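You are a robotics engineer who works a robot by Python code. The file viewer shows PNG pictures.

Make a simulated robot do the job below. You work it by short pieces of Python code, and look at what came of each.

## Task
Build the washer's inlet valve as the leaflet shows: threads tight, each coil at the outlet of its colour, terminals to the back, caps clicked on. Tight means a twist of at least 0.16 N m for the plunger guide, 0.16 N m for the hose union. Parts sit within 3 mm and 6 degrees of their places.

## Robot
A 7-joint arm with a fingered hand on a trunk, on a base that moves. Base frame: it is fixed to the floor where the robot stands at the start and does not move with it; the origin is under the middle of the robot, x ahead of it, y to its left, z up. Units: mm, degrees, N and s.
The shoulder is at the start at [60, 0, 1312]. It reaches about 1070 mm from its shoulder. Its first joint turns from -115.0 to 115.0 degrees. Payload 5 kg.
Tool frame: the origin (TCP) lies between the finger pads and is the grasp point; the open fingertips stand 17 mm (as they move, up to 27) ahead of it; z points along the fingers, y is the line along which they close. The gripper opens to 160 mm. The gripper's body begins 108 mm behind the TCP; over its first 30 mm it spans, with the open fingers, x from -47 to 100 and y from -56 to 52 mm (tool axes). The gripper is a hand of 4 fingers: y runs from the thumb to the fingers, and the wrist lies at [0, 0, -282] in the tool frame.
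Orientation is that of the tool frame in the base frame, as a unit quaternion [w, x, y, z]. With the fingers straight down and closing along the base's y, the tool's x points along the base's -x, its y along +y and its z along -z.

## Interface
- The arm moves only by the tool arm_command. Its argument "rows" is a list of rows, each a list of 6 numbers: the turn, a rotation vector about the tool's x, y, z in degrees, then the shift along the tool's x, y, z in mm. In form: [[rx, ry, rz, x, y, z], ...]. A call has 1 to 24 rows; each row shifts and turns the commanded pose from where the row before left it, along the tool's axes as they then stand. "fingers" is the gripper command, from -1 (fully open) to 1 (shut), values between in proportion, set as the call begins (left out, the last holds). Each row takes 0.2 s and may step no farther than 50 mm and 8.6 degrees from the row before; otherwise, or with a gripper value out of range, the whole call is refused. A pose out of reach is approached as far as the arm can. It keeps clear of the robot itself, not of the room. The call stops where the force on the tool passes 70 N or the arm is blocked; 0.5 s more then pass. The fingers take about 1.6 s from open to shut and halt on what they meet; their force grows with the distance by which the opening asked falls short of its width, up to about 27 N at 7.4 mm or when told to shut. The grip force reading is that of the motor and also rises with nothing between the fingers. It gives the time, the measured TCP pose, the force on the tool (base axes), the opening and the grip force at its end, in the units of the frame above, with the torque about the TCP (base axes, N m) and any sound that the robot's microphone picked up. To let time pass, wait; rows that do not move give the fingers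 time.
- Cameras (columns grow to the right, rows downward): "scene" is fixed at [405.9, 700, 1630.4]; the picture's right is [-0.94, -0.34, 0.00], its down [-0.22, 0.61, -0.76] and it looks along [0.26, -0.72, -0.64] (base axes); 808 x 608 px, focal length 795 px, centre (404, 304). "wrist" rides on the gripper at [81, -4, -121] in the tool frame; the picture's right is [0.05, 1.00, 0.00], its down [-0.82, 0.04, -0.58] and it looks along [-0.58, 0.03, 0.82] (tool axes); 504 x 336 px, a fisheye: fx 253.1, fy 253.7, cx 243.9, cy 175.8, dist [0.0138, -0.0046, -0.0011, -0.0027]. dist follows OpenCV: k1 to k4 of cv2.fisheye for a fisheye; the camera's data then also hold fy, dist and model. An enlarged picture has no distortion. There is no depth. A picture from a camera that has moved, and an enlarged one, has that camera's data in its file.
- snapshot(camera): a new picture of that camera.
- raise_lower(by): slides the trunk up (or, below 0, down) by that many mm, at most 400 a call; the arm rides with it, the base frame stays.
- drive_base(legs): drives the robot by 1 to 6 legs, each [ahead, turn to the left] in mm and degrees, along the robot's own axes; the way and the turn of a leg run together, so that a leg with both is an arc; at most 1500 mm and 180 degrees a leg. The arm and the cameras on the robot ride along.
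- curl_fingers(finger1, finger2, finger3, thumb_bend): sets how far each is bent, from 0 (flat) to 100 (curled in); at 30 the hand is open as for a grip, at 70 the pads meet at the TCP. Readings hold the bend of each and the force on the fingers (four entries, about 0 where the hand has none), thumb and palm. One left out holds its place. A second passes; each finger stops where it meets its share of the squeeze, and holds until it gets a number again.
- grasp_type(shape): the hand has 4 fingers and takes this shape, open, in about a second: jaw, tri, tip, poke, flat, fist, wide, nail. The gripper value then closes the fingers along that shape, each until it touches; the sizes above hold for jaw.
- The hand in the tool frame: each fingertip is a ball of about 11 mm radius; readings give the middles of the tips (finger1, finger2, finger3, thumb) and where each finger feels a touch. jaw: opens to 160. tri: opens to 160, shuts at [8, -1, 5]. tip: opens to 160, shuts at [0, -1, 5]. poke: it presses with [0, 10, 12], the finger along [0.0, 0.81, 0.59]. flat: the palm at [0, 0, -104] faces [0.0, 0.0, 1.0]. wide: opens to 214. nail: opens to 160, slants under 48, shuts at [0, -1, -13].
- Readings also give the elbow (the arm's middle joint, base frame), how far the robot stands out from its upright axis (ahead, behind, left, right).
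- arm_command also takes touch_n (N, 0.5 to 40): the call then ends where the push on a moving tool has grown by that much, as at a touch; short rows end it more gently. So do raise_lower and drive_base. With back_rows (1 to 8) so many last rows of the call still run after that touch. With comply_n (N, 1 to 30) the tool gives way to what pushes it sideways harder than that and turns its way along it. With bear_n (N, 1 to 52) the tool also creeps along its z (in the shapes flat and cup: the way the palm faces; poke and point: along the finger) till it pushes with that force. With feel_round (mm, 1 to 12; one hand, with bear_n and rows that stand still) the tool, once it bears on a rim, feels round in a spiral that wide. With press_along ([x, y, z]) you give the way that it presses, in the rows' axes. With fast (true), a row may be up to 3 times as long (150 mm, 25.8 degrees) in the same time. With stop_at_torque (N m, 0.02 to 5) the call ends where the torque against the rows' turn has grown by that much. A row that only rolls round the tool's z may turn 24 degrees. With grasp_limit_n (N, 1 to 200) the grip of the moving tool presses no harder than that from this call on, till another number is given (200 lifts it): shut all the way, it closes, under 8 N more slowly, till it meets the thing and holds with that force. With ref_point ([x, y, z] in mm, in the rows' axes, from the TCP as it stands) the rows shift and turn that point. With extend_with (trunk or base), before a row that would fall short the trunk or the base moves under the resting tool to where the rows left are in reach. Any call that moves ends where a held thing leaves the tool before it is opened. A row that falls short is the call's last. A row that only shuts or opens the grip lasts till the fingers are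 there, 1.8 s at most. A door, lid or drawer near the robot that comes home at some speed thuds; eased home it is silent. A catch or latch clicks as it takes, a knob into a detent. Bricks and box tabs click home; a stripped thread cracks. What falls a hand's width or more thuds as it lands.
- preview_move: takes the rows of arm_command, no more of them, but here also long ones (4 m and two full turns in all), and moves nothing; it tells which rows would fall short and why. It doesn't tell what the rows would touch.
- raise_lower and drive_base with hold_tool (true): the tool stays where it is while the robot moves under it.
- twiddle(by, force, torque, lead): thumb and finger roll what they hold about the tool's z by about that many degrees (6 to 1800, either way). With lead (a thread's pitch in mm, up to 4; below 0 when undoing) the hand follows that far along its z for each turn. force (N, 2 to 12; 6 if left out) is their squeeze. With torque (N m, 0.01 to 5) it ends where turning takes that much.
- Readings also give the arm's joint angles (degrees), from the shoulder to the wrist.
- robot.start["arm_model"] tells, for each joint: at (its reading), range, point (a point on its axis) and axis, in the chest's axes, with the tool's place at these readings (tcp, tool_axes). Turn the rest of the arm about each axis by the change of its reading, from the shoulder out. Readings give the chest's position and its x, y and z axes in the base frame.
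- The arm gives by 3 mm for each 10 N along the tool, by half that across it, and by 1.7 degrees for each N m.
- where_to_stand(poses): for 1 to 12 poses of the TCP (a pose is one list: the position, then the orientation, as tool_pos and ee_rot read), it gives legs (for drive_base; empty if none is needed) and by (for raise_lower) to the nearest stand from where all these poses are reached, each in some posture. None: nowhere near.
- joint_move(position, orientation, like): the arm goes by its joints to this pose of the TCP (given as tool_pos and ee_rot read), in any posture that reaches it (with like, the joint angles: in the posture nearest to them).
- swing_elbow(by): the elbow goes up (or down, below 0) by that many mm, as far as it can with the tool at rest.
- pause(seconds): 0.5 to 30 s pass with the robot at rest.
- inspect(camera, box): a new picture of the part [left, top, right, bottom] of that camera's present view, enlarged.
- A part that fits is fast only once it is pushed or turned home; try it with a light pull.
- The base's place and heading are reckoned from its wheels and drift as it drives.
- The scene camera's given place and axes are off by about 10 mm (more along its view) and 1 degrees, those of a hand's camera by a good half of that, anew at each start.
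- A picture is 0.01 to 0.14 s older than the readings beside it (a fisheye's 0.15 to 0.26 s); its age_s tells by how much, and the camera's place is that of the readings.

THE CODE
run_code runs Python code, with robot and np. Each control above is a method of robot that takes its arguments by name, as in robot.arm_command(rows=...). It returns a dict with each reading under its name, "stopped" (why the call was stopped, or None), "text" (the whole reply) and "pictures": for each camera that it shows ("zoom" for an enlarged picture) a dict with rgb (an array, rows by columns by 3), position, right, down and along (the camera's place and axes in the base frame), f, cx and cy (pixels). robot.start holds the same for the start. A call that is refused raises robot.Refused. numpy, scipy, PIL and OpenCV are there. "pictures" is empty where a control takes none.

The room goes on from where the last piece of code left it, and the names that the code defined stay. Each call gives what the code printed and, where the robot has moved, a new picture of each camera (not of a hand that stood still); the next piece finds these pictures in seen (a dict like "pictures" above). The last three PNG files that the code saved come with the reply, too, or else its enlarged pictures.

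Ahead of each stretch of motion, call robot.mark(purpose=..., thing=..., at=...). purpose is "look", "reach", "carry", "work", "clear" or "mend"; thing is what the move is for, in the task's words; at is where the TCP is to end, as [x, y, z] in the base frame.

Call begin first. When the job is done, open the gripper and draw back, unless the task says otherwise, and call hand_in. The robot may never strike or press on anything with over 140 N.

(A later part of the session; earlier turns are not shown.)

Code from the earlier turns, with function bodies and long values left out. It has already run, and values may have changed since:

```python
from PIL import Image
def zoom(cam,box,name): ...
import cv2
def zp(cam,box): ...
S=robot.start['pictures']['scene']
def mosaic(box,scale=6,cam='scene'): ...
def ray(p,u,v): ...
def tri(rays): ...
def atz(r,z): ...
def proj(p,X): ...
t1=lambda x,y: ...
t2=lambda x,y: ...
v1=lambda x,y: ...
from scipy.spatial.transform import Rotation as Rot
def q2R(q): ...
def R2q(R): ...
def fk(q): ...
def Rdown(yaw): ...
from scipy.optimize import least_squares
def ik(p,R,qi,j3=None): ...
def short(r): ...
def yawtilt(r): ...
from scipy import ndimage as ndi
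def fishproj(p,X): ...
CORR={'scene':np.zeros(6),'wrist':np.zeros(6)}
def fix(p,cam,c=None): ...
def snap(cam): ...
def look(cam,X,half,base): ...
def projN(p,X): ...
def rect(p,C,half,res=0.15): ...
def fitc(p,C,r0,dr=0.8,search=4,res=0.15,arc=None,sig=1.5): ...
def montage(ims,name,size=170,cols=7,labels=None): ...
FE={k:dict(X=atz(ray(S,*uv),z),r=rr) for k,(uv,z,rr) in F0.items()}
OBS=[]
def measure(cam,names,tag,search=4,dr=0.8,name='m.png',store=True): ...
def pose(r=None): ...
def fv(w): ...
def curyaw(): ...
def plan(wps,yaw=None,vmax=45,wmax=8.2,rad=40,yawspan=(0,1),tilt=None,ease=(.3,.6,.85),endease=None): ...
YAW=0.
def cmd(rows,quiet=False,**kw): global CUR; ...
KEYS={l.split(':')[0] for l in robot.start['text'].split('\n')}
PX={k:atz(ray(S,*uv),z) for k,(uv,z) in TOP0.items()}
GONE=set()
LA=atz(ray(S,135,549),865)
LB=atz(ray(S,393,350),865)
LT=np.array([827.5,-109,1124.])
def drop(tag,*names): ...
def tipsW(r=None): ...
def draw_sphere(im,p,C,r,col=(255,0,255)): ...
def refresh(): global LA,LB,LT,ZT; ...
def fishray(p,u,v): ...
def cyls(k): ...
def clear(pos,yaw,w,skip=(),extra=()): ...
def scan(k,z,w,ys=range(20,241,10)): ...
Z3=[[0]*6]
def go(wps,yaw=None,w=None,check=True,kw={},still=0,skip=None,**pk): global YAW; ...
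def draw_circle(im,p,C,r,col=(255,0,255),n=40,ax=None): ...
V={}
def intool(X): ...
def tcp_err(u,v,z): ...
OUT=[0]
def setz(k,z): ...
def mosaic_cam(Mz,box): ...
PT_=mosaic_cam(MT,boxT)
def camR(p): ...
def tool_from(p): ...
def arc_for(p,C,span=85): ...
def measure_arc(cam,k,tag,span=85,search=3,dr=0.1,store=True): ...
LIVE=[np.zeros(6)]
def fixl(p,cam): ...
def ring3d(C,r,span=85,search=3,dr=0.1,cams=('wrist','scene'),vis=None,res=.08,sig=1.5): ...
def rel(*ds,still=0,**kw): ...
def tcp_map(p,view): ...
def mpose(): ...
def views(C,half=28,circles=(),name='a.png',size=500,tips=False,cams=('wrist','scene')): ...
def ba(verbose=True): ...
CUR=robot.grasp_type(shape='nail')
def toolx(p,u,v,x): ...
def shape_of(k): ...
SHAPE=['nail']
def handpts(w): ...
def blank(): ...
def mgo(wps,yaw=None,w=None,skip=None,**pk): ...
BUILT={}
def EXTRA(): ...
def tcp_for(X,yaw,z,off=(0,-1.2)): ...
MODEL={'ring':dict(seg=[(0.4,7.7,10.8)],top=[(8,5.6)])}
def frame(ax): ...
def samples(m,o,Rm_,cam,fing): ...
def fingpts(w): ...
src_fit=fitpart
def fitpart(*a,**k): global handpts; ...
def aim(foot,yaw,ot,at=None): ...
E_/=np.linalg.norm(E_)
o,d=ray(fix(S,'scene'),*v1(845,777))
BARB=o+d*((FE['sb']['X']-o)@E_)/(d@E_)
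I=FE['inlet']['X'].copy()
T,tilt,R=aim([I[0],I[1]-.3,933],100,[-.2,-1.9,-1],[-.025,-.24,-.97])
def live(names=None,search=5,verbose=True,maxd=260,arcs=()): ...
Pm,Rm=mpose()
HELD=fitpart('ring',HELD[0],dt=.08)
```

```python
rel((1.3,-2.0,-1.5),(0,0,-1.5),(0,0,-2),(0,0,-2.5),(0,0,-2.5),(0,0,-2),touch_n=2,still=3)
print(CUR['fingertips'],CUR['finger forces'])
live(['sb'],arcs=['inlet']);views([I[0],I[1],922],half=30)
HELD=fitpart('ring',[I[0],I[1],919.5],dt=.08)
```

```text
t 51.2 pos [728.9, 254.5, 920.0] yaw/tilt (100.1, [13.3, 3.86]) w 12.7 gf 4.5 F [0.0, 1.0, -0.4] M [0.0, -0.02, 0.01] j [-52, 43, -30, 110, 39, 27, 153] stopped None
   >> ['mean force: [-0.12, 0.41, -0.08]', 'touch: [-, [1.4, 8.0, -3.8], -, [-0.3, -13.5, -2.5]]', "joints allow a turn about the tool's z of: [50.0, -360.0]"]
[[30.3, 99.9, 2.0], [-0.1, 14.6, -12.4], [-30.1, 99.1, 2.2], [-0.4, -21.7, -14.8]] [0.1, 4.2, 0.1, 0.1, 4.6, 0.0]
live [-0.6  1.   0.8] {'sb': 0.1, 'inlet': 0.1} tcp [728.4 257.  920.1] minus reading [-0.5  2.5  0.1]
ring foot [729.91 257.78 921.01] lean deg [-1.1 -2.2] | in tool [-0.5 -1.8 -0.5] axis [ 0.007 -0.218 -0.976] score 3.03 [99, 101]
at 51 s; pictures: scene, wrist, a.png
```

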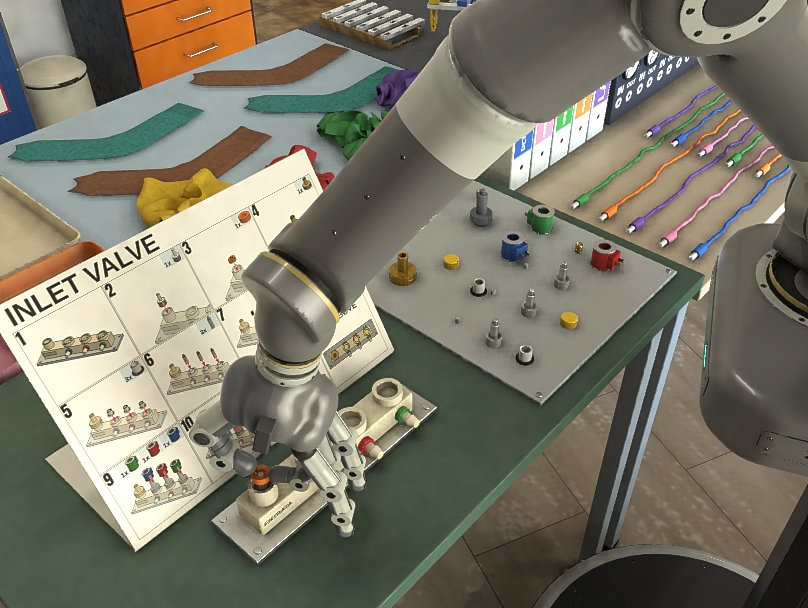

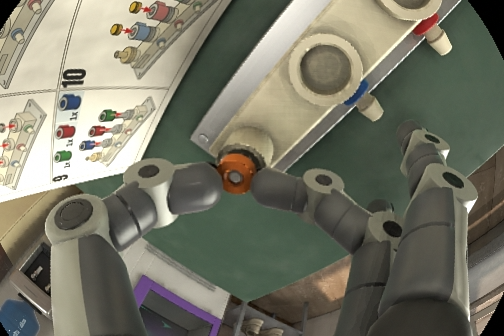

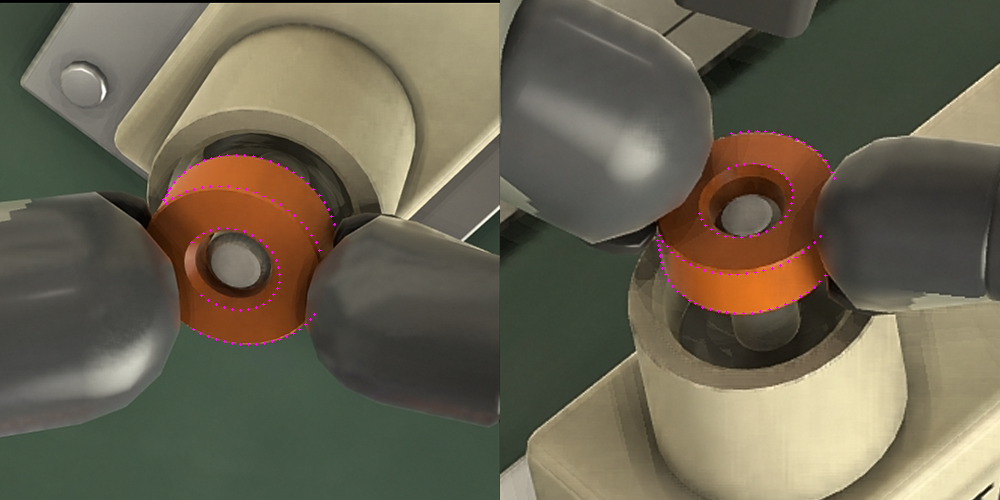

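```python
rel((-.5,.8,-1.5))
robot.mark(purpose='clear',thing='orange ring',at=[729,257,960])
cmd(Z3*2,fingers=fv(30))
views([I[0],I[1],918],half=30)
```

```text
t 51.8 pos [729.4, 255.4, 919.2] yaw/tilt (100.1, [13.3, 3.86]) w 12.7 gf 4.7 F [0.3, -0.1, 0.2] M [0.01, -0.01, 0.0] j [-52, 43, -30, 110, 39, 27, 153] stopped None
   >> ['touch: [-, [1.0, 7.0, -3.7], -, [0.1, -12.8, -1.4]]', "joints allow a turn about the tool's z of: [50.0, -360.0]"]
t 53.5 pos [729.4, 255.4, 919.2] yaw/tilt (100.1, [13.3, 3.86]) w 30.0 gf 0.1 F [-0.7, 0.3, -0.7] M [0.03, -0.01, -0.02] j [-52, 43, -30, 110, 39, 27, 153] stopped None
   >> ['mean force: [0.15, -0.21, -0.04]', "joints allow a turn about the tool's z of: [50.0, -360.0]"]
at 54 s; pictures: scene, wrist, a.png
```

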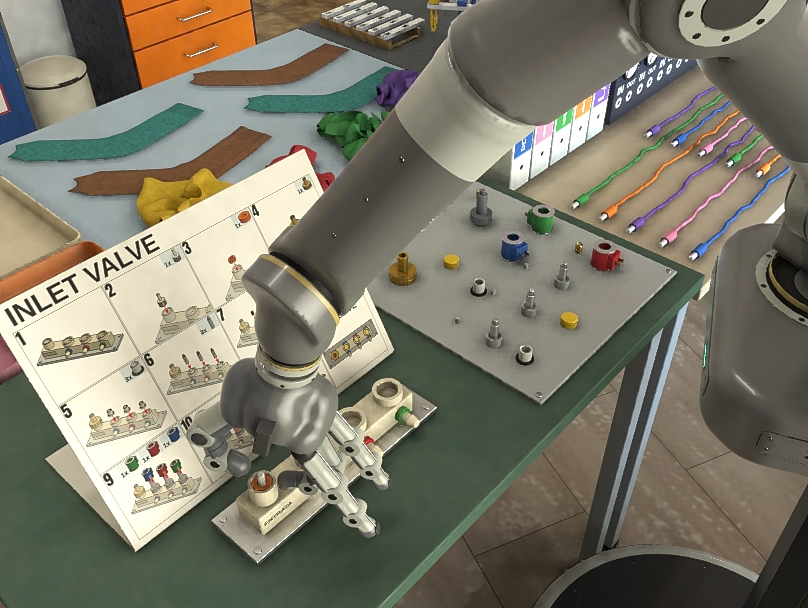

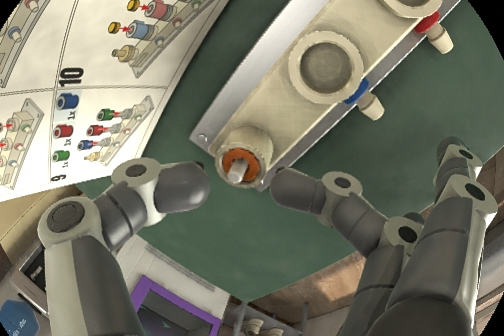

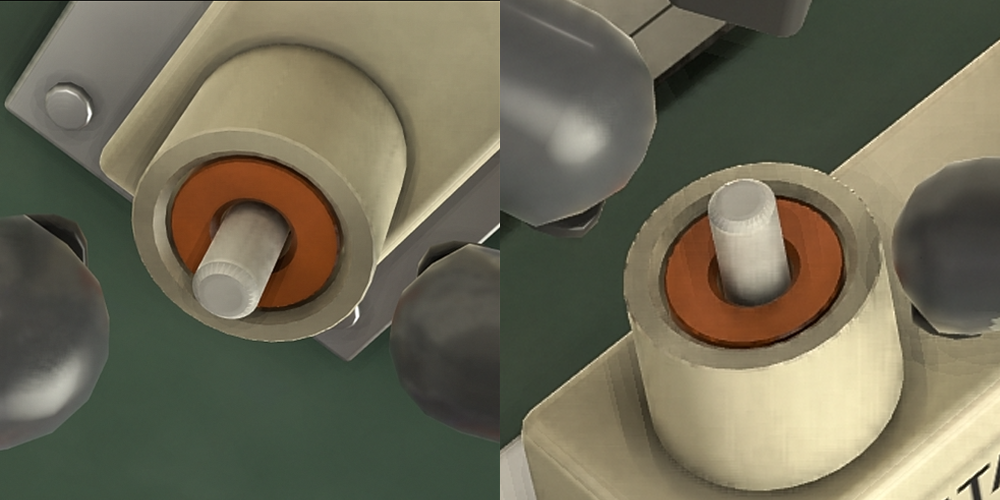

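```python
SHAPE[0]='tip';OUT[0]=2;ZT=856.3
Sn=snap('scene')
# side views: the scene picture laid onto an upright plane through each part's axis, 1 mm grid ticks
def side(k,half=26,h=70,src=None,z0=None,res=.14):
    X=PX[k] if isinstance(k,str) else np.array(k);z0=ZT if z0 is None else z0
    p=fix(src or PT_,'scene');d=p['position']-X;d[2]=0;d/=np.linalg.norm(d);a=np.array([-d[1],d[0],0])
    g=np.arange(-half,half,res);z=np.arange(h,-22,-res)
    Q=np.array([X[0],X[1],z0])+g[None,:,None]*a+z[:,None,None]*np.array([0,0,1.]);u,v=projN(p,Q)
    im=cv2.remap(p['rgb'],(u-.5).astype(np.float32),(v-.5).astype(np.float32),cv2.INTER_CUBIC)
    for zz in range(0,h,5):
        y=int((h-zz)/res);cv2.line(im,(0,y),(22 if zz%10==0 else 10,y),(255,255,0),1)
        if zz%10==0: cv2.putText(im,str(zz),(24,y+4),0,.4,(255,255,0))
    for xx in range(-20,21,5):
        if abs(xx)<half: x=int((xx+half)/res);cv2.line(im,(x,0),(x,18 if xx%10==0 else 9),(255,255,0),1)
    return im
Image.fromarray(np.hstack([side('union'),side('g2',22),side('diaC',16),side('plC',15),side('spB',12),side('capA',17)])).save('a.png')
scan('union',ZT+38,28,range(60,200,10))
```

```text
union 60:19diaA 70:7diaA 80:7diaA 90:17diaA 100:11diaA 110:5diaA 120:12diaA 130:19capA 140:14capA 150:12capA 160:16capA 170:24capA 180:28spA 190:17diaB
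at 54 s; pictures: a.png
```

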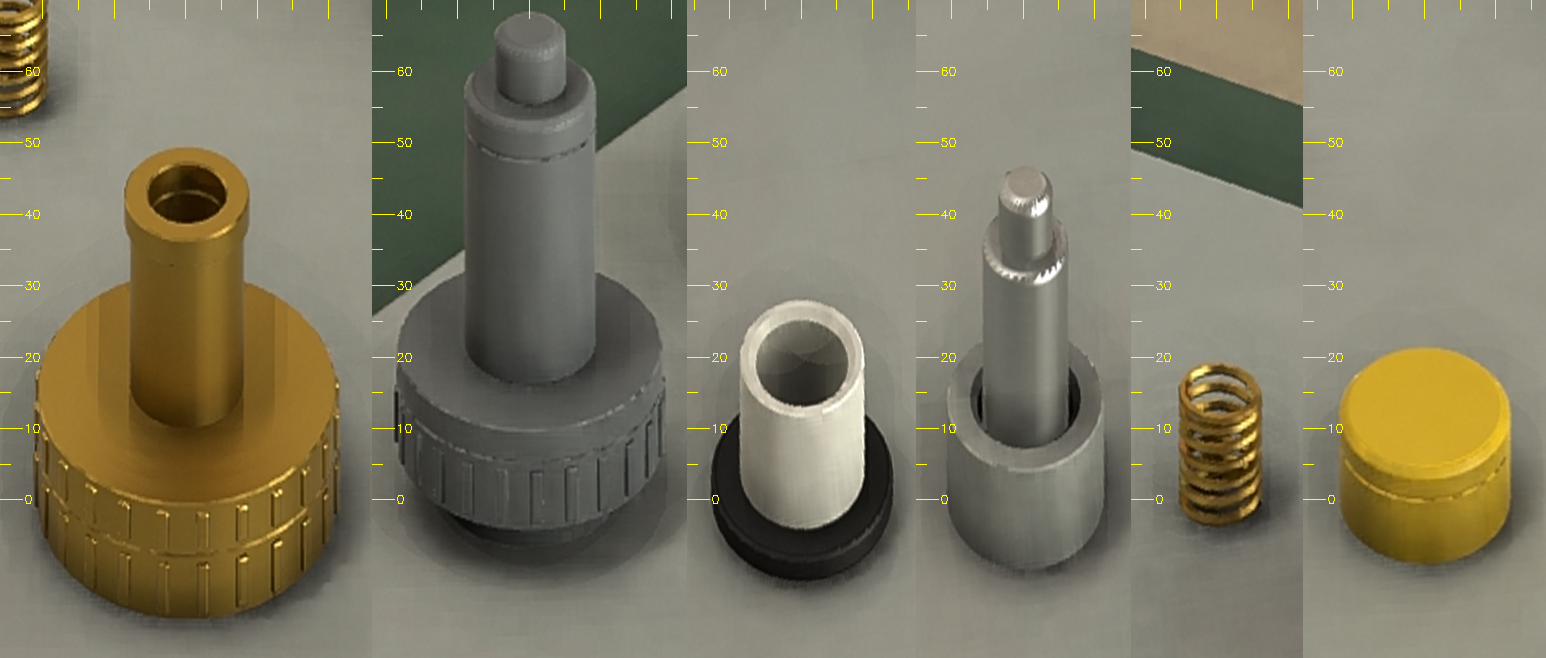

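```python
MODEL['union']=dict(seg=[(0.3,16,21.1),(16,39.5,7.9,'bs'),(39.5,43,8.75,'ts')],top=[(43,5.6)])
MODEL['guide']=dict(seg=[(0,7.5,12.7,'bs'),(7.5,21,18.6),(21,57.5,9.2),(57.5,65,4.9)])
MODEL['dia']=dict(seg=[(0.3,3.4,12.6),(3.4,20.2,8.6)],top=[(19.5,6.5)])
MODEL['pl']=dict(seg=[(0.5,36.3,5.9),(37,43.4,3.7)])
MODEL['cap']=dict(seg=[(0.2,11.8,12)],top=[(12.5,11)])
MODEL['coil']=dict(seg=[(0.2,1.5,18.2,'bs'),(1.5,34.5,17.5,'s'),(34.5,36,18.2,'ts')],top=[(36,9.9)])
MODEL['sp']=dict(seg=[(0.3,15.3,5.8)])
FE['capC']['X']=ring3d(FE['capC']['X']+[3,3,0],12,span=180,search=4,cams=('scene',));OBS[:]=[o for o in OBS if o['name']!='capC']
_ref=refresh
def refresh():
    global ZT
    _ref();ZT=856.3
refresh()
Pm=mpose()[0]
mgo([Pm+[0,0,50],(690,190,985)],yaw=106,rad=40,endease=(.6,))
CUR=robot.grasp_type(shape='tip')
T=tcp_for(PX['union'],130,ZT+37.5)
robot.mark(purpose='reach',thing='hose union',at=T.tolist());OUT[0]=0
mgo([(585,-70,985),T+[0,0,75],T],yaw=130,w=32,rad=[120,50],still=3,skip=('union',),yawspan=(0,.75))
print(CUR['fingertips'])
live();Pm,Rm=mpose();views(PX['union']-[0,0,15],half=36,tips=True)
H_=fitpart('union',np.r_[PX['union'][:2],ZT],dt=.01,dp=2)
```

```text
[([468.21, -172.01, 868.53], 12.0, 2.3)]
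t 54.9 pos [689.3, 185.3, 984.7] yaw/tilt (105.7, [0.21, 0.27]) w 30.0 gf 0.1 F [-0.1, -0.3, -0.3] M [-0.02, 0.0, -0.01] j [-52, 37, -38, 110, 18, 52, 146] stopped None
   >> ["joints allow a turn about the tool's z of: [90.0, -360.0]"]
clearance (34, 'blue', 13) of 14
t 59.7 pos [730.6, -199.1, 896.0] yaw/tilt (129.9, [-0.06, 0.15]) w 31.8 gf 0.1 F [0.4, 0.4, 0.4] M [-0.01, -0.01, -0.01] j [0, 49, -28, 100, 22, 46, 82] stopped None
   >> ['mean force: [-0.06, -0.01, -0.24]', "joints allow a turn about the tool's z of: [130.0, -310.0]"]
[[30.0, 122.3, -11.8], [-0.1, 26.2, 5.4], [-29.6, 122.2, -13.1], [0.2, -29.4, 3.5]]
live [-2.2 -0.7 -0.4] {'capA': 0.1, 'capB': 0.0, 'union': 0.1} tcp [ 731.6 -196.4  894.6] minus reading [ 1.   2.7 -1.4]
union foot [ 728.72 -194.23  856.31] lean deg [ 0.  -0.4] | in tool [-3.5  0.9 38.3] axis [ 0.003  0.002 -1.   ] score 3.05 [337, 373]
at 60 s; pictures: scene, wrist, a.png
```

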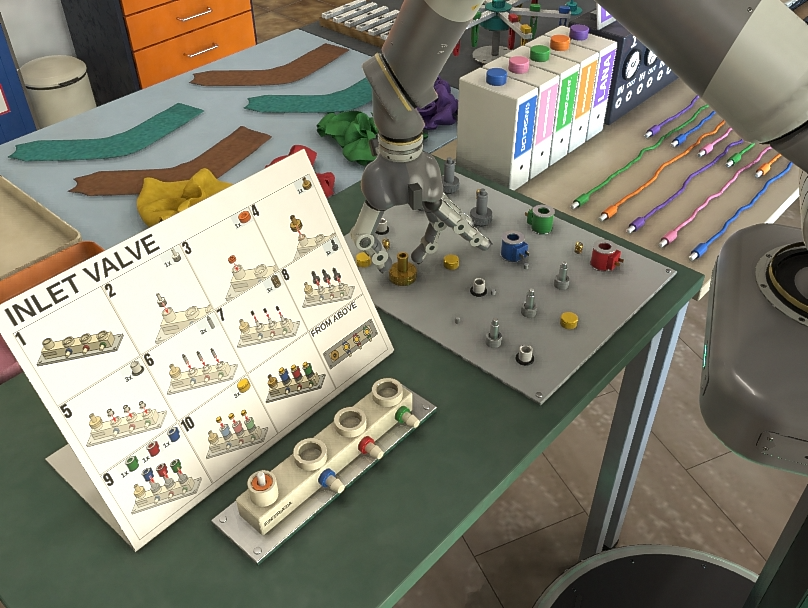

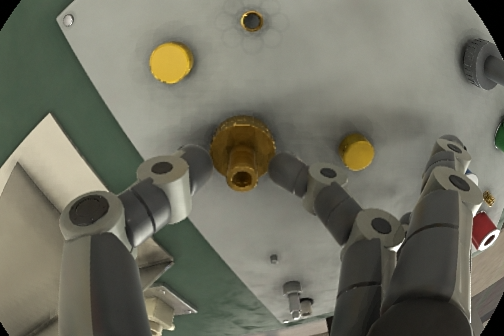

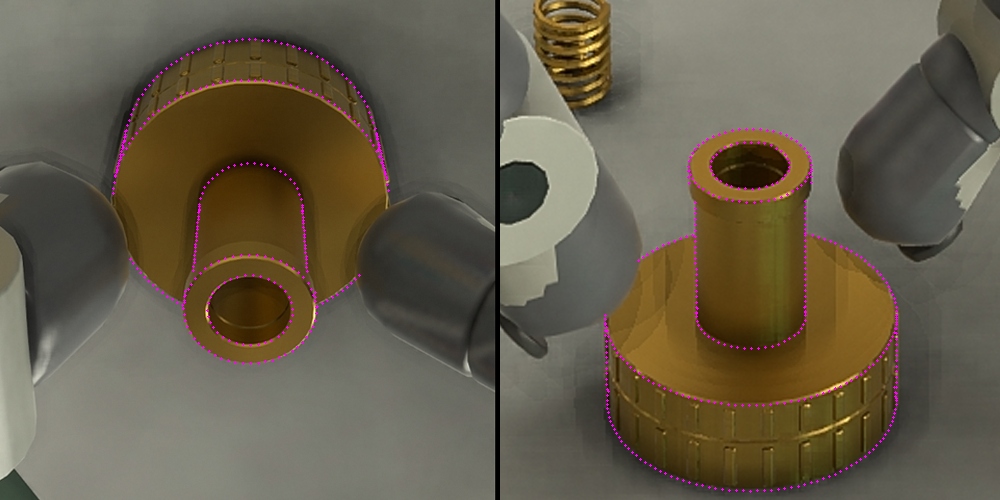

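```python
EST=[None]
_cmd=cmd
def cmd(rows,**kw):
    r=_cmd(rows,**kw)
    if EST[0] is not None:
        if r['stopped'] or any(k in kw for k in('bear_n','comply_n','ref_point')): EST[0]=None
        else:
            p,R=EST[0]
            for q in rows: p=p+R@np.array(q[3:],float);R=R@Rot.from_rotvec(np.radians(q[:3])).as_matrix()
            EST[0]=(p,R)
    return r
_live=live
def live(*a,**k):
    _live(*a,**k);Pm,Rm=mpose()
    if EST[0] is not None: print('   minus commanded',(Pm-EST[0][0]).round(1))
    EST[0]=(Pm,Rot.from_matrix(np.array([Rm,pose()[1]])).mean().as_matrix())
def here(): return EST[0][0].copy() if EST[0] is not None else mpose()[0]
def mgo(wps,yaw=None,w=None,skip=None,**pk):
    off=here()-pose()[0]
    if skip is not None:
        pk2={a:b for a,b in pk.items() if a not in('kw','still','check')}
        rows,y1,path=plan([np.array(q,float)-off for q in wps],yaw,**pk2)
        ww=CUR['gripper_width'] if w is None else max(w,CUR['gripper_width'])
        c=min(clear(p+off,y,ww if i<4 or w is None else w,skip,[e for e in EXTRA() if e[0] not in skip])+(i,) for i,(p,y) in enumerate(path));print('clearance',c,'of',len(rows))
        if c[0]<2: raise RuntimeError('clearance')
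    r=go([np.array(q,float)-off for q in wps],yaw,w,**pk);LIVE[0]=np.zeros(6);return r
def _cmd(rows,quiet=False,**kw):
    global CUR
    CUR=robot.arm_command(rows=rows,**kw);report(CUR);return CUR
def report(r):
    print('t',r['time'],'pos',r['tool_pos'],'yaw',yawtilt(r)[0],'w',r['gripper_width'],'gf',r['finger_force'],'F',r.get('mean force',r['ft_force']),'M',r['moment'],'j7',round(r['joint angles'][6]),'STOP '+r['stopped'] if r['stopped'] else '')
    extra=[l for l in r['text'].split('\n') if l.split(':')[0] not in KEYS|{'mean force',"joints allow a turn about the tool's z of"} and l!=r['stopped']]
    if extra: print('   >>',extra)
EST[0]=mpose()
def grab(ot,zt,f,xy=(0,-1.2)):
    d=[ot[0]-xy[0],ot[1]-xy[1],ot[2]-zt]
    if np.linalg.norm(d)>.7: cmd([[0,0,0]+[float(x) for x in d]])
    cmd(Z3,fingers=1,grasp_limit_n=f);print(CUR['fingertips'],CUR['finger forces'])
grab(H_[2],37.5,14)
GONE.add('union');OUT[0]=1
T,_,_=aim([I[0],I[1],933],130,[0,-1.2,37.5])
robot.mark(purpose='carry',thing='hose union',at=(T-[0,0,18]).tolist())
P_=here()
mgo([P_+[0,0,80],(590,-70,995),T+[-10,-25,35],T],yaw=130,rad=[45,130,30],still=3,skip=(),ease=(.2,.45,.75))
print(CUR['fingertips'],CUR['finger forces'])
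live(['sb','sr'],arcs=['inlet']);views([I[0],I[1],940],half=42)
HELD=fitpart('union',[I[0],I[1],933],dt=.08)
```

```text
t 60.4 pos [725.9, -196.3, 893.4] yaw 129.9 w 31.8 gf 0.0 F [-0.3, -0.3, 0.4] M [0.0, -0.02, 0.03] j7 82 
t 62.1 pos [725.7, -196.5, 893.1] yaw 129.9 w 9.7 gf 14.0 F [0.04, -0.26, 0.19] M [0.02, -0.01, 0.01] j7 82 
   >> ['touch: [-, [-0.2, 6.8, 6.4], -, [0.3, -9.1, 4.1]]']
[[29.2, 109.0, -1.8], [0.5, 14.5, 5.8], [-29.5, 110.9, -2.9], [-0.2, -17.7, 3.7]] [0.0, 13.9, 0.0, 0.0, 13.7, 0.1]
clearance (25, 'capA', 0) of 17
t 66.2 pos [725.3, 258.9, 969.9] yaw 129.8 w 9.7 gf 13.9 F [0.16, 0.31, -1.41] M [-0.02, 0.0, -0.03] j7 132 
   >> ['touch: [-, [1.5, 7.2, 5.9], -, [-0.1, -9.3, 4.2]]']
[[30.9, 96.2, 3.8], [0.5, 14.5, 5.8], [-30.5, 101.9, 2.2], [-0.2, -17.7, 3.7]] [0.0, 13.5, 0.0, 0.0, 13.5, 0.1]
live [-2.1  0.3  0.3] {'sb': 0.1, 'sr': 0.0, 'inlet': 0.1} tcp [725.1 262.  968.2] minus reading [-0.2  3.1 -1.7]
   minus commanded [-2.7  3.5 -2.5]
union foot [727.15 262.29 931.95] lean deg [-1.4 -1.1] | in tool [ 1.  -1.7 36.3] axis [ 0.002  0.031 -1.   ] score 3.44 [276, 280]
at 66 s; pictures: scene, wrist, a.png
```

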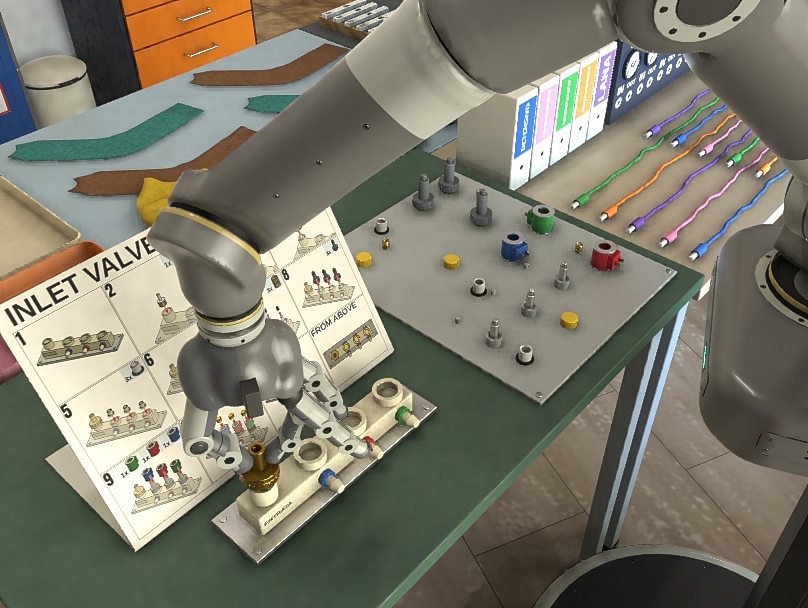

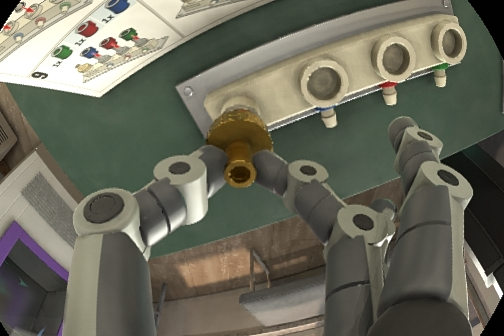

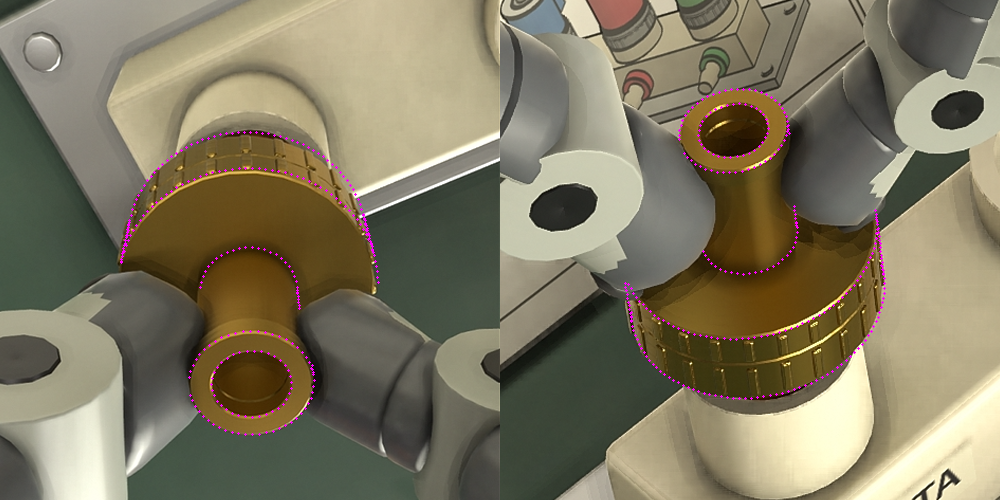

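```python
rel((1.4,-2.2,-4),(0,0,-5),(0,0,-4),(0,0,-3),(0,0,-2),(0,0,-2),(0,0,-2),(0,0,-2),(0,0,-2),(0,0,-2),touch_n=3,still=0)
CUR=robot.pause(seconds=.5);report(CUR)
live(['sb','sr']);views([I[0],I[1],925],half=42)
HELD=fitpart('union',[I[0],I[1],mpose()[0][2]-36.3],dt=.08)
```

```text
t 68.5 pos [728.2, 256.6, 947.7] yaw 129.8 w 9.7 gf 14.2 F [2.5, 1.1, 1.0] M [-0.01, 0.03, 0.02] j7 131 STOP stopped in row 9: the force on the tool changed by as much as was asked; the commanded pose now lies on the row's line, as far along as the tool got
   >> ['touch: [-, [0.2, 7.2, 6.2], -, [0.0, -9.0, 3.6]]']
t 69.0 pos [728.2, 256.6, 947.7] yaw 129.8 w 9.7 gf 14.0 F [2.09, 0.51, 0.79] M [0.0, 0.06, -0.02] j7 131 
   >> ['touch: [-, [1.4, 7.3, 6.0], -, [0.3, -9.3, 3.7]]']
live [-0.7  0.7  0.2] {'sb': 0.1, 'sr': 0.0} tcp [727.6 259.4 947.3] minus reading [-0.6  2.8 -0.4]
union foot [729.48 258.56 911.21] lean deg [-0.5  0.8] | in tool [ 1.8 -0.9 36.1] axis [-0.014 -0.004 -1.   ] score 3.6 [275, 273]
at 69 s; pictures: scene, wrist, a.png
```

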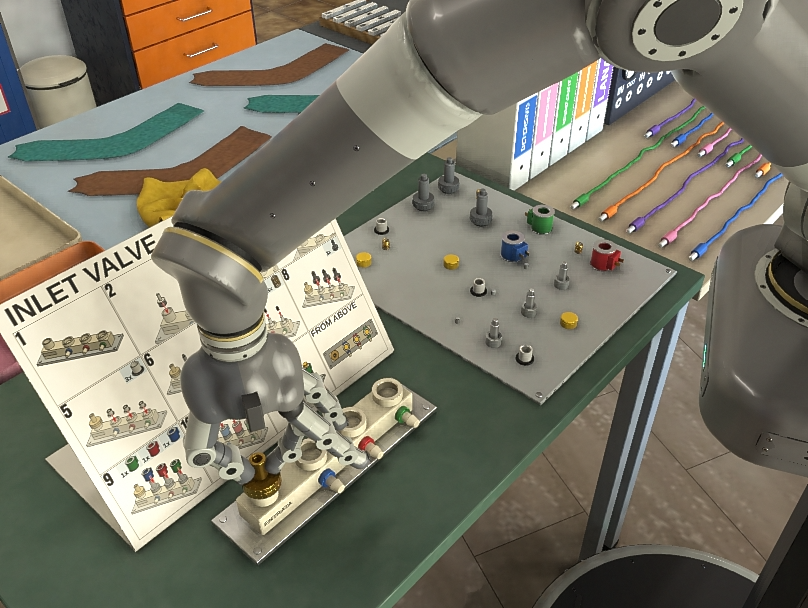

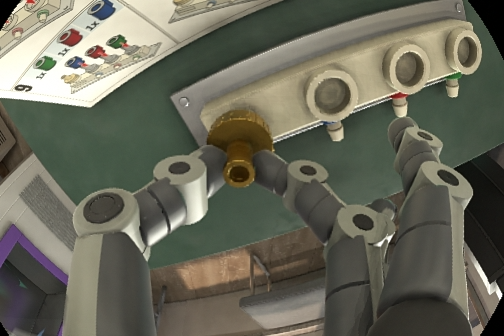

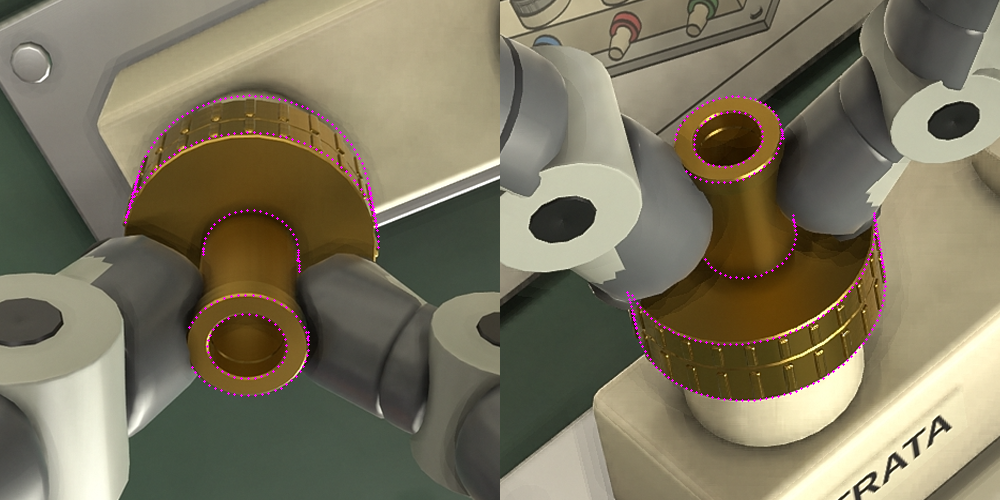

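```python
robot.mark(purpose='work',thing='hose union',at=[729,257,942])
def twid(**k):
    global CUR
    CUR=robot.twiddle(**k);EST[0]=None;report(CUR);print(CUR['fingertips']);return CUR
twid(by=360,force=7,torque=0.22,lead=2.5)
live(['sb','sr']);views([I[0],I[1],925],half=42)
HELD=fitpart('union',[I[0],I[1],909],dt=.05)
```

```text
t 96.7 pos [731.4, 255.9, 946.6] yaw 130.7 w 16.3 gf 0.1 F [-0.04, -0.1, 0.08] M [-0.01, 0.0, 0.02] j7 109 
   >> ['fingers rolled: 360.0', 'strokes: 3']
[[29.9, 121.8, -12.5], [0.0, 19.6, 6.6], [-29.9, 124.0, -13.8], [0.1, -22.4, 5.1]]
live [-1.1  0.4  0.2] {'sb': 0.0, 'sr': 0.0} tcp [730.9 258.2 945.3] minus reading [-0.5  2.3 -1.3]
union foot [729.68 258.94 909.63] lean deg [-0.6  0.3] | in tool [-1.5  0.6 35.7] axis [-0.006  0.001 -1.   ] score 3.44 [300, 327]
at 97 s; pictures: scene, wrist, a.png
```

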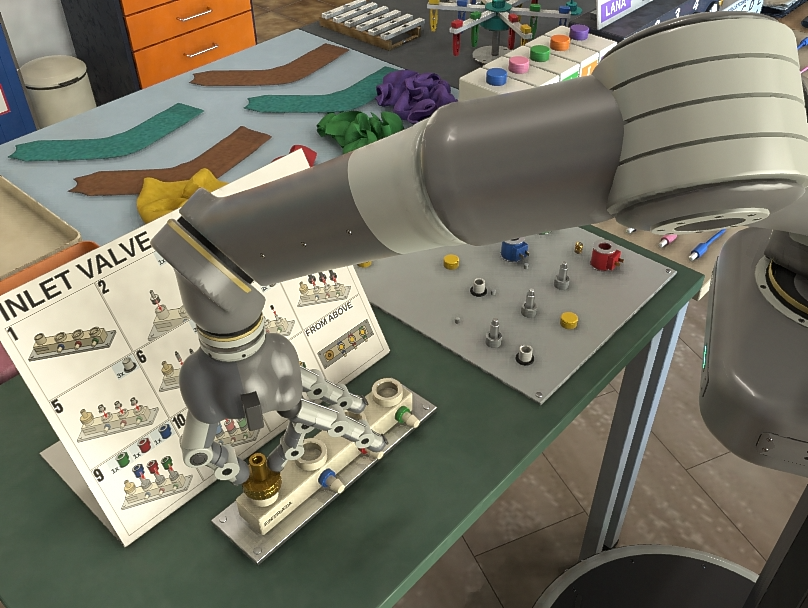

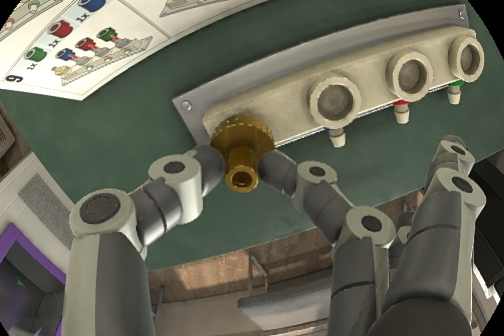

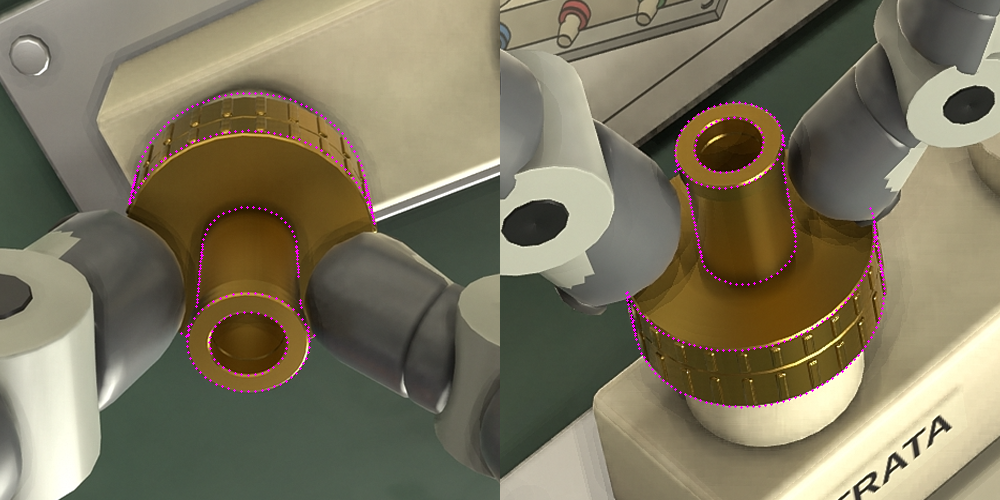

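```python
print(CUR['joint angles'],CUR['elbow'],[l for l in CUR['text'].split('\n') if 'allow' in l],CUR['chest position'])
Sc=fix(S,'scene');Sn=snap('scene')
print('leaflet was',LA.round(0),LB.round(0),'now',atz(ray(Sc,127,547),851.5).round(0),atz(ray(Sc,389,352),851.5).round(0))
_ref2=refresh
def refresh():
    global LA,LB,LT
    _ref2();Sc=fix(S,'scene');a=atz(ray(Sc,127,547),LA[2]);b=atz(ray(Sc,389,352),LB[2]);LT=LT+b-LB;LA,LB=a,b
refresh()
BUILT['inlet']=[(21.3,10),(9,37)]
Pm=mpose()[0];OUT[0]=2
print([(y,)+clear(Pm,y,20,(),[e for e in EXTRA() if not e[0].startswith('inlet')]) for y in range(60,270,15)])
blank()
```

```text
[-64.4, 58.0, -55.9, 96.1, 37.2, 67.7, 109.4] [386.4, 291.8, 1415.2] [] [150.2, 0.3, 1230.3]
leaflet was [849. 346. 851.] [690. -43. 851.] now [858. 347. 852.] [693. -38. 852.]
[(60, 52, 'sb'), (75, 52, 'sb'), (90, 48, 'sb'), (105, 44, 'sb'), (120, 35, 'sb'), (135, 30, 'sb'), (150, 32, 'sb'), (165, 31, 'sb'), (180, 31, 'sb'), (195, 26, 'leaflet'), (210, 11, 'leaflet'), (225, 3, 'leaflet'), (240, 3, 'leaflet'), (255, 3, 'leaflet')]
at 97 s; pictures: n.png
```

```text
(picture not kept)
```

```python
def rolls(a,step=20):
    n=max(int(np.ceil(abs(a)/step+.8)),1);w=np.ones(n)
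    if n>2: w[0]=w[-1]=.6
    return [[0,0,float(x),0,0,0] for x in w/w.sum()*a]
def rewind(X,z,yaw,w,still=0):
    """open, centre the tool's axis on X and roll back to yaw"""
    global YAW
    Pm=here();R=pose()[1];y0=curyaw();y0+=360*round((YAW-y0)/360)
    d=R.T@(np.r_[X[:2],z]-Pm);t=np.degrees(Rot.from_matrix(R.T@Rdown(y0)).as_rotvec())*.7
    cmd([[float(t[0]),float(t[1]),0]+[float(x) for x in d]]+Z3*2+rolls(y0-yaw,23)+Z3*still,fingers=fv(w));YAW=yaw
def stroke(a,f,tq,step=20,**k):
    global YAW
    cmd(Z3,fingers=1,grasp_limit_n=f)
    cmd(rolls(a,step),stop_at_torque=tq,**k);y=curyaw();YAW=y+360*round((YAW-a/2-y)/360)
    print('   finger forces',CUR['finger forces']);return CUR['stopped']
AX=np.array([729.5,259.0]);YAW=130.7
rewind(AX,946,195,26,still=2)
live(['sb','sr']);Pm,Rm=mpose();print('axis in tool',Rm.T@(np.r_[AX,Pm[2]]-Pm))
views([I[0],I[1],925],half=42)
```

```text
t 98.7 pos [729.6, 257.2, 945.9] yaw 194.8 w 24.1 gf 0.1 F [0.59, -0.03, -0.52] M [-0.04, 0.03, -0.01] j7 58 
live: nothing seen
   minus commanded [-1.4 -0.4 -1.6]
axis in tool [ 1.3998616  -0.0121494   0.00310319]
at 99 s; pictures: scene, wrist, a.png
```

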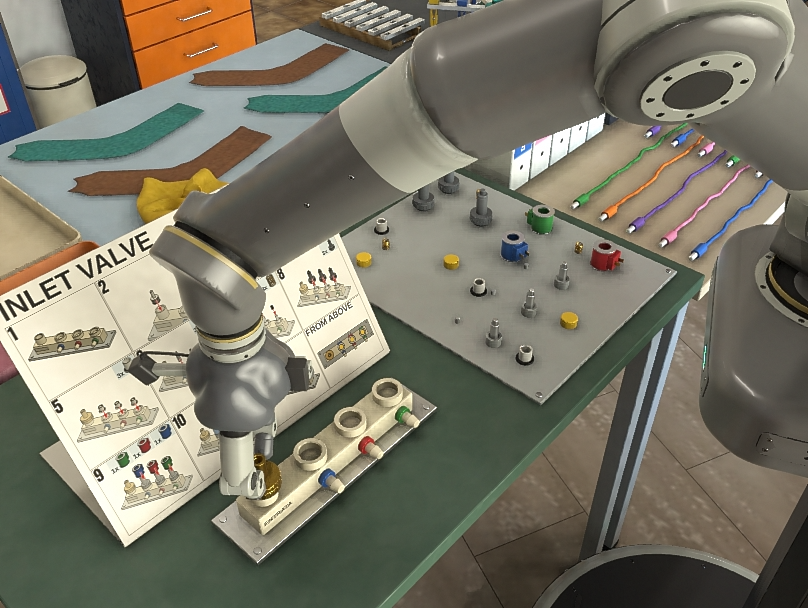

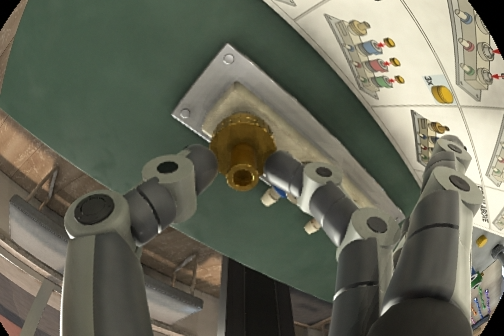

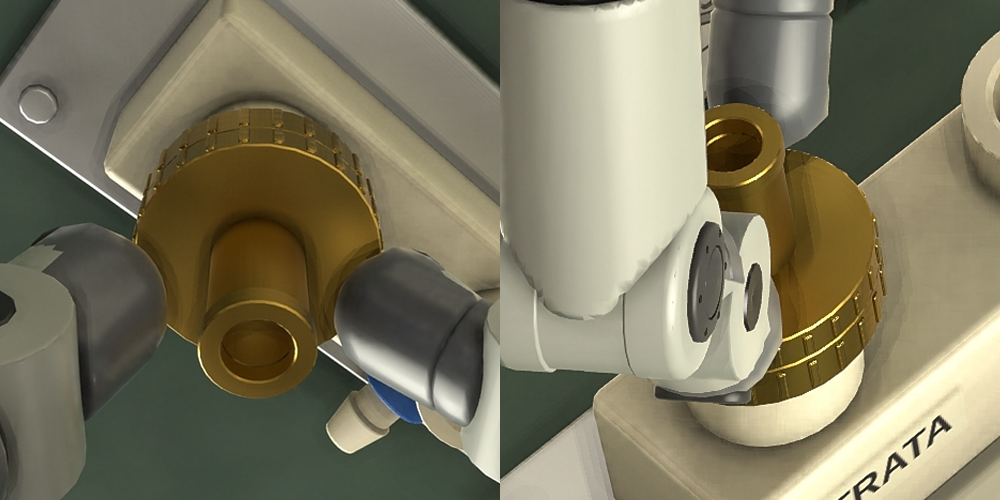

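```python
st=stroke(120,10,0.10)
def height(kind,X,z,half=42,dz=18,name='a.png'):
    views([X[0],X[1],z+dz],half=half,name=name);return fitpart(kind,[X[0],X[1],z],dt=.02,dp=1.5,name=name,tries=800)
CUR=robot.pause(seconds=.5) if st else CUR
report(CUR);live(['sb','sr']);HELD=height('union',AX,908.8)
```

```text
t 100.7 pos [729.6, 256.7, 945.9] yaw 194.7 w 10.7 gf 10.0 F [-0.02, -0.16, -0.03] M [-0.03, -0.03, -0.01] j7 58 
   >> ['touch: [-, [-0.4, 8.2, 6.0], -, [-0.1, -7.2, 3.6]]']
t 102.5 pos [732.2, 256.5, 946.2] yaw 74.7 w 9.2 gf 10.0 F [2.4, 1.5, 0.2] M [0.01, 0.02, 0.03] j7 156 
   >> ['touch: [-, [0.7, 8.1, 6.0], -, [-0.6, -7.8, 6.2]]']
   finger forces [0.1, 7.8, 0.0, 0.0, 9.2, 0.0]
t 102.5 pos [732.2, 256.5, 946.2] yaw 74.7 w 9.2 gf 10.0 F [2.4, 1.5, 0.2] M [0.01, 0.02, 0.03] j7 156 
   >> ['touch: [-, [0.7, 8.1, 6.0], -, [-0.6, -7.8, 6.2]]']
live: nothing seen
   minus commanded [ 1.6 -0.2  0.9]
union foot [729.68 258.51 908.68] lean deg [-0.3  0.5] | in tool [ 0.1  0.2 36.7] axis [-0.009  0.004 -1.   ] score 3.33 [269, 203]
at 103 s; pictures: scene, wrist, a.png
```

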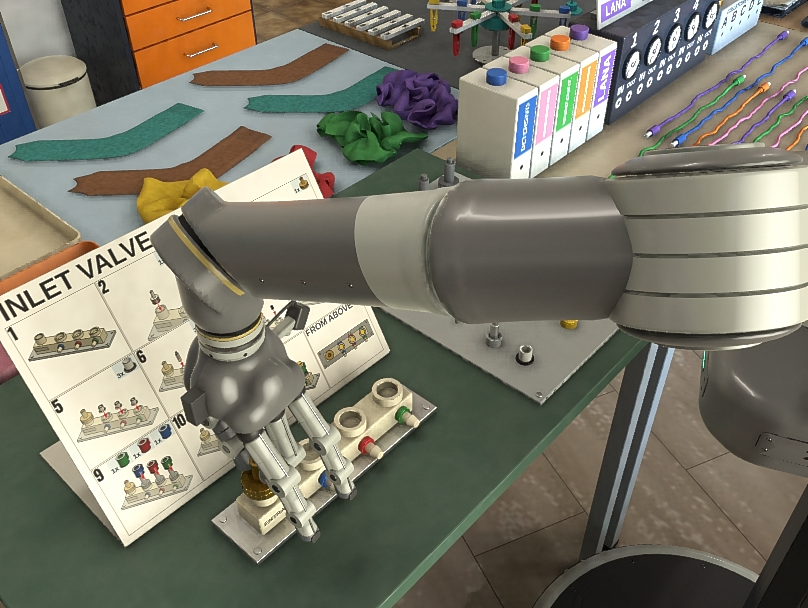

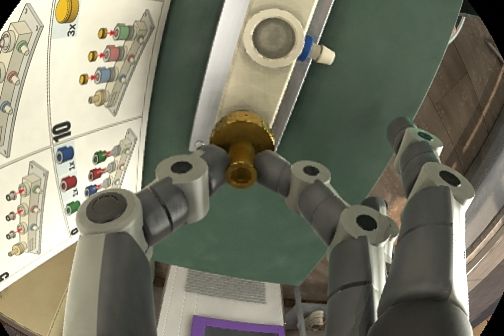

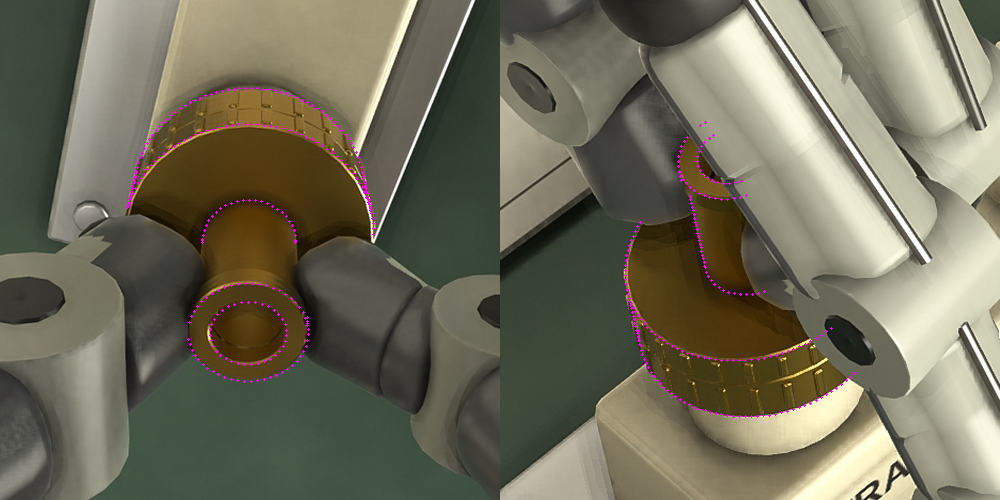

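```python
def zscene(kind,X,z,dz=15,half=36):
    """height of an upright part on the axis X, from the scene camera alone"""
    views([X[0],X[1],z+dz],half=half,cams=('scene',),name='a.png');p=V['scene'];m=MODEL[kind]
    f=np.sqrt(p['rgb'].astype(np.float32)+4)*10;gx,gy=[np.stack([ndi.gaussian_filter(f[...,k],1.5,order=od) for k in range(3)],-1) for od in((0,1),(1,0))]
    Pm,Rm=mpose();H=fingpts(CUR['gripper_width']);P,T=samples(m,np.r_[X[:2],z],np.eye(3),p['position'],np.c_[H[:,:3]@Rm.T+Pm,H[:,3]]);zs=np.arange(z-3,z+3,.05);sc=[]
    for zz in zs:
        Pw=P+np.r_[X[:2],zz];u,v=projN(p,Pw);u2,v2=projN(p,Pw+T*.1);nx,ny=v2-v,u-u2;L=np.hypot(nx,ny)
        uu=(u-.5).astype(np.float32)[None];vv=(v-.5).astype(np.float32)[None]
        g=cv2.remap(gx,uu,vv,1)[0]*(nx/L)[:,None]+cv2.remap(gy,uu,vv,1)[0]*(ny/L)[:,None];sc.append(np.sqrt(np.linalg.norm(g,axis=1)).mean())
    return round(float(zs[np.argmax(sc)]),2)
z=zscene('union',AX,908.7);print('z',z)
for i in range(3):
    EST[0]=(np.r_[AX,here()[2]],pose()[1])
    rewind(AX,z+36.5,200,26)
    st=stroke(110,10,0.10)
    z=zscene('union',AX,z-.5);print('z',z)
    if st: break
```

```text
z 909.05
t 105.0 pos [730.7, 253.9, 946.3] yaw 200.4 w 26.6 gf 0.0 F [0.3, 0.5, 0.7] M [-0.02, 0.01, 0.02] j7 53 
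t 106.1 pos [730.4, 254.0, 946.0] yaw 200.0 w 13.6 gf 10.3 F [-0.06, -0.26, 0.16] M [-0.01, 0.01, 0.02] j7 53 
   >> ['touch: [-, [0.9, 8.7, 5.5], -, [0.4, -7.7, 3.5]]']
t 107.9 pos [731.4, 256.6, 947.2] yaw 89.7 w 11.1 gf 9.9 F [0.3, 0.5, -0.4] M [0.0, 0.01, 0.03] j7 144 
   >> ['touch: [-, [-0.1, 7.3, 5.3], -, [-0.6, -8.6, 2.3]]']
   finger forces [0.0, 7.9, 0.0, 0.0, 8.3, 0.1]
z 908.45
t 110.2 pos [730.7, 256.4, 948.6] yaw 200.5 w 24.9 gf 0.0 F [-0.2, 0.0, 0.0] M [0.03, -0.03, -0.02] j7 53 
t 111.7 pos [730.8, 256.5, 947.0] yaw 200.4 w 12.4 gf 10.3 F [-0.15, -0.05, 0.06] M [-0.02, -0.01, 0.0] j7 53 
   >> ['touch: [-, [-1.3, 7.6, 5.8], -, [1.5, -7.6, 2.5]]']
t 113.6 pos [731.7, 256.9, 947.0] yaw 90.2 w 12.3 gf 9.8 F [1.9, 0.3, -0.8] M [0.01, 0.01, 0.04] j7 143 
   >> ['touch: [-, [-0.4, 7.5, 4.5], -, [-1.2, -8.2, 3.7]]']
   finger forces [0.0, 7.5, 0.1, 0.0, 10.4, 0.1]
z 908.0
t 115.8 pos [731.8, 256.7, 947.1] yaw 200.6 w 24.3 gf 0.1 F [-0.6, -0.1, 0.4] M [-0.04, 0.0, -0.01] j7 53 
t 117.1 pos [730.7, 255.2, 945.8] yaw 200.4 w 10.5 gf 10.0 F [0.17, -0.15, 0.19] M [-0.03, 0.01, 0.0] j7 53 
   >> ['touch: [-, [-1.2, 8.6, 5.5], -, [1.3, -8.3, 2.4]]']
t 119.0 pos [731.6, 255.7, 946.0] yaw 89.9 w 11.4 gf 10.1 F [1.4, -1.3, 1.1] M [-0.01, 0.01, 0.04] j7 143 
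   >> ['touch: [-, [-1.3, 6.1, 6.2], -, [0.8, -9.3, 2.8]]']
   finger forces [0.1, 8.8, 0.1, 0.0, 10.8, 0.0]
z 907.45
at 119 s; pictures: scene, wrist, a.png
```

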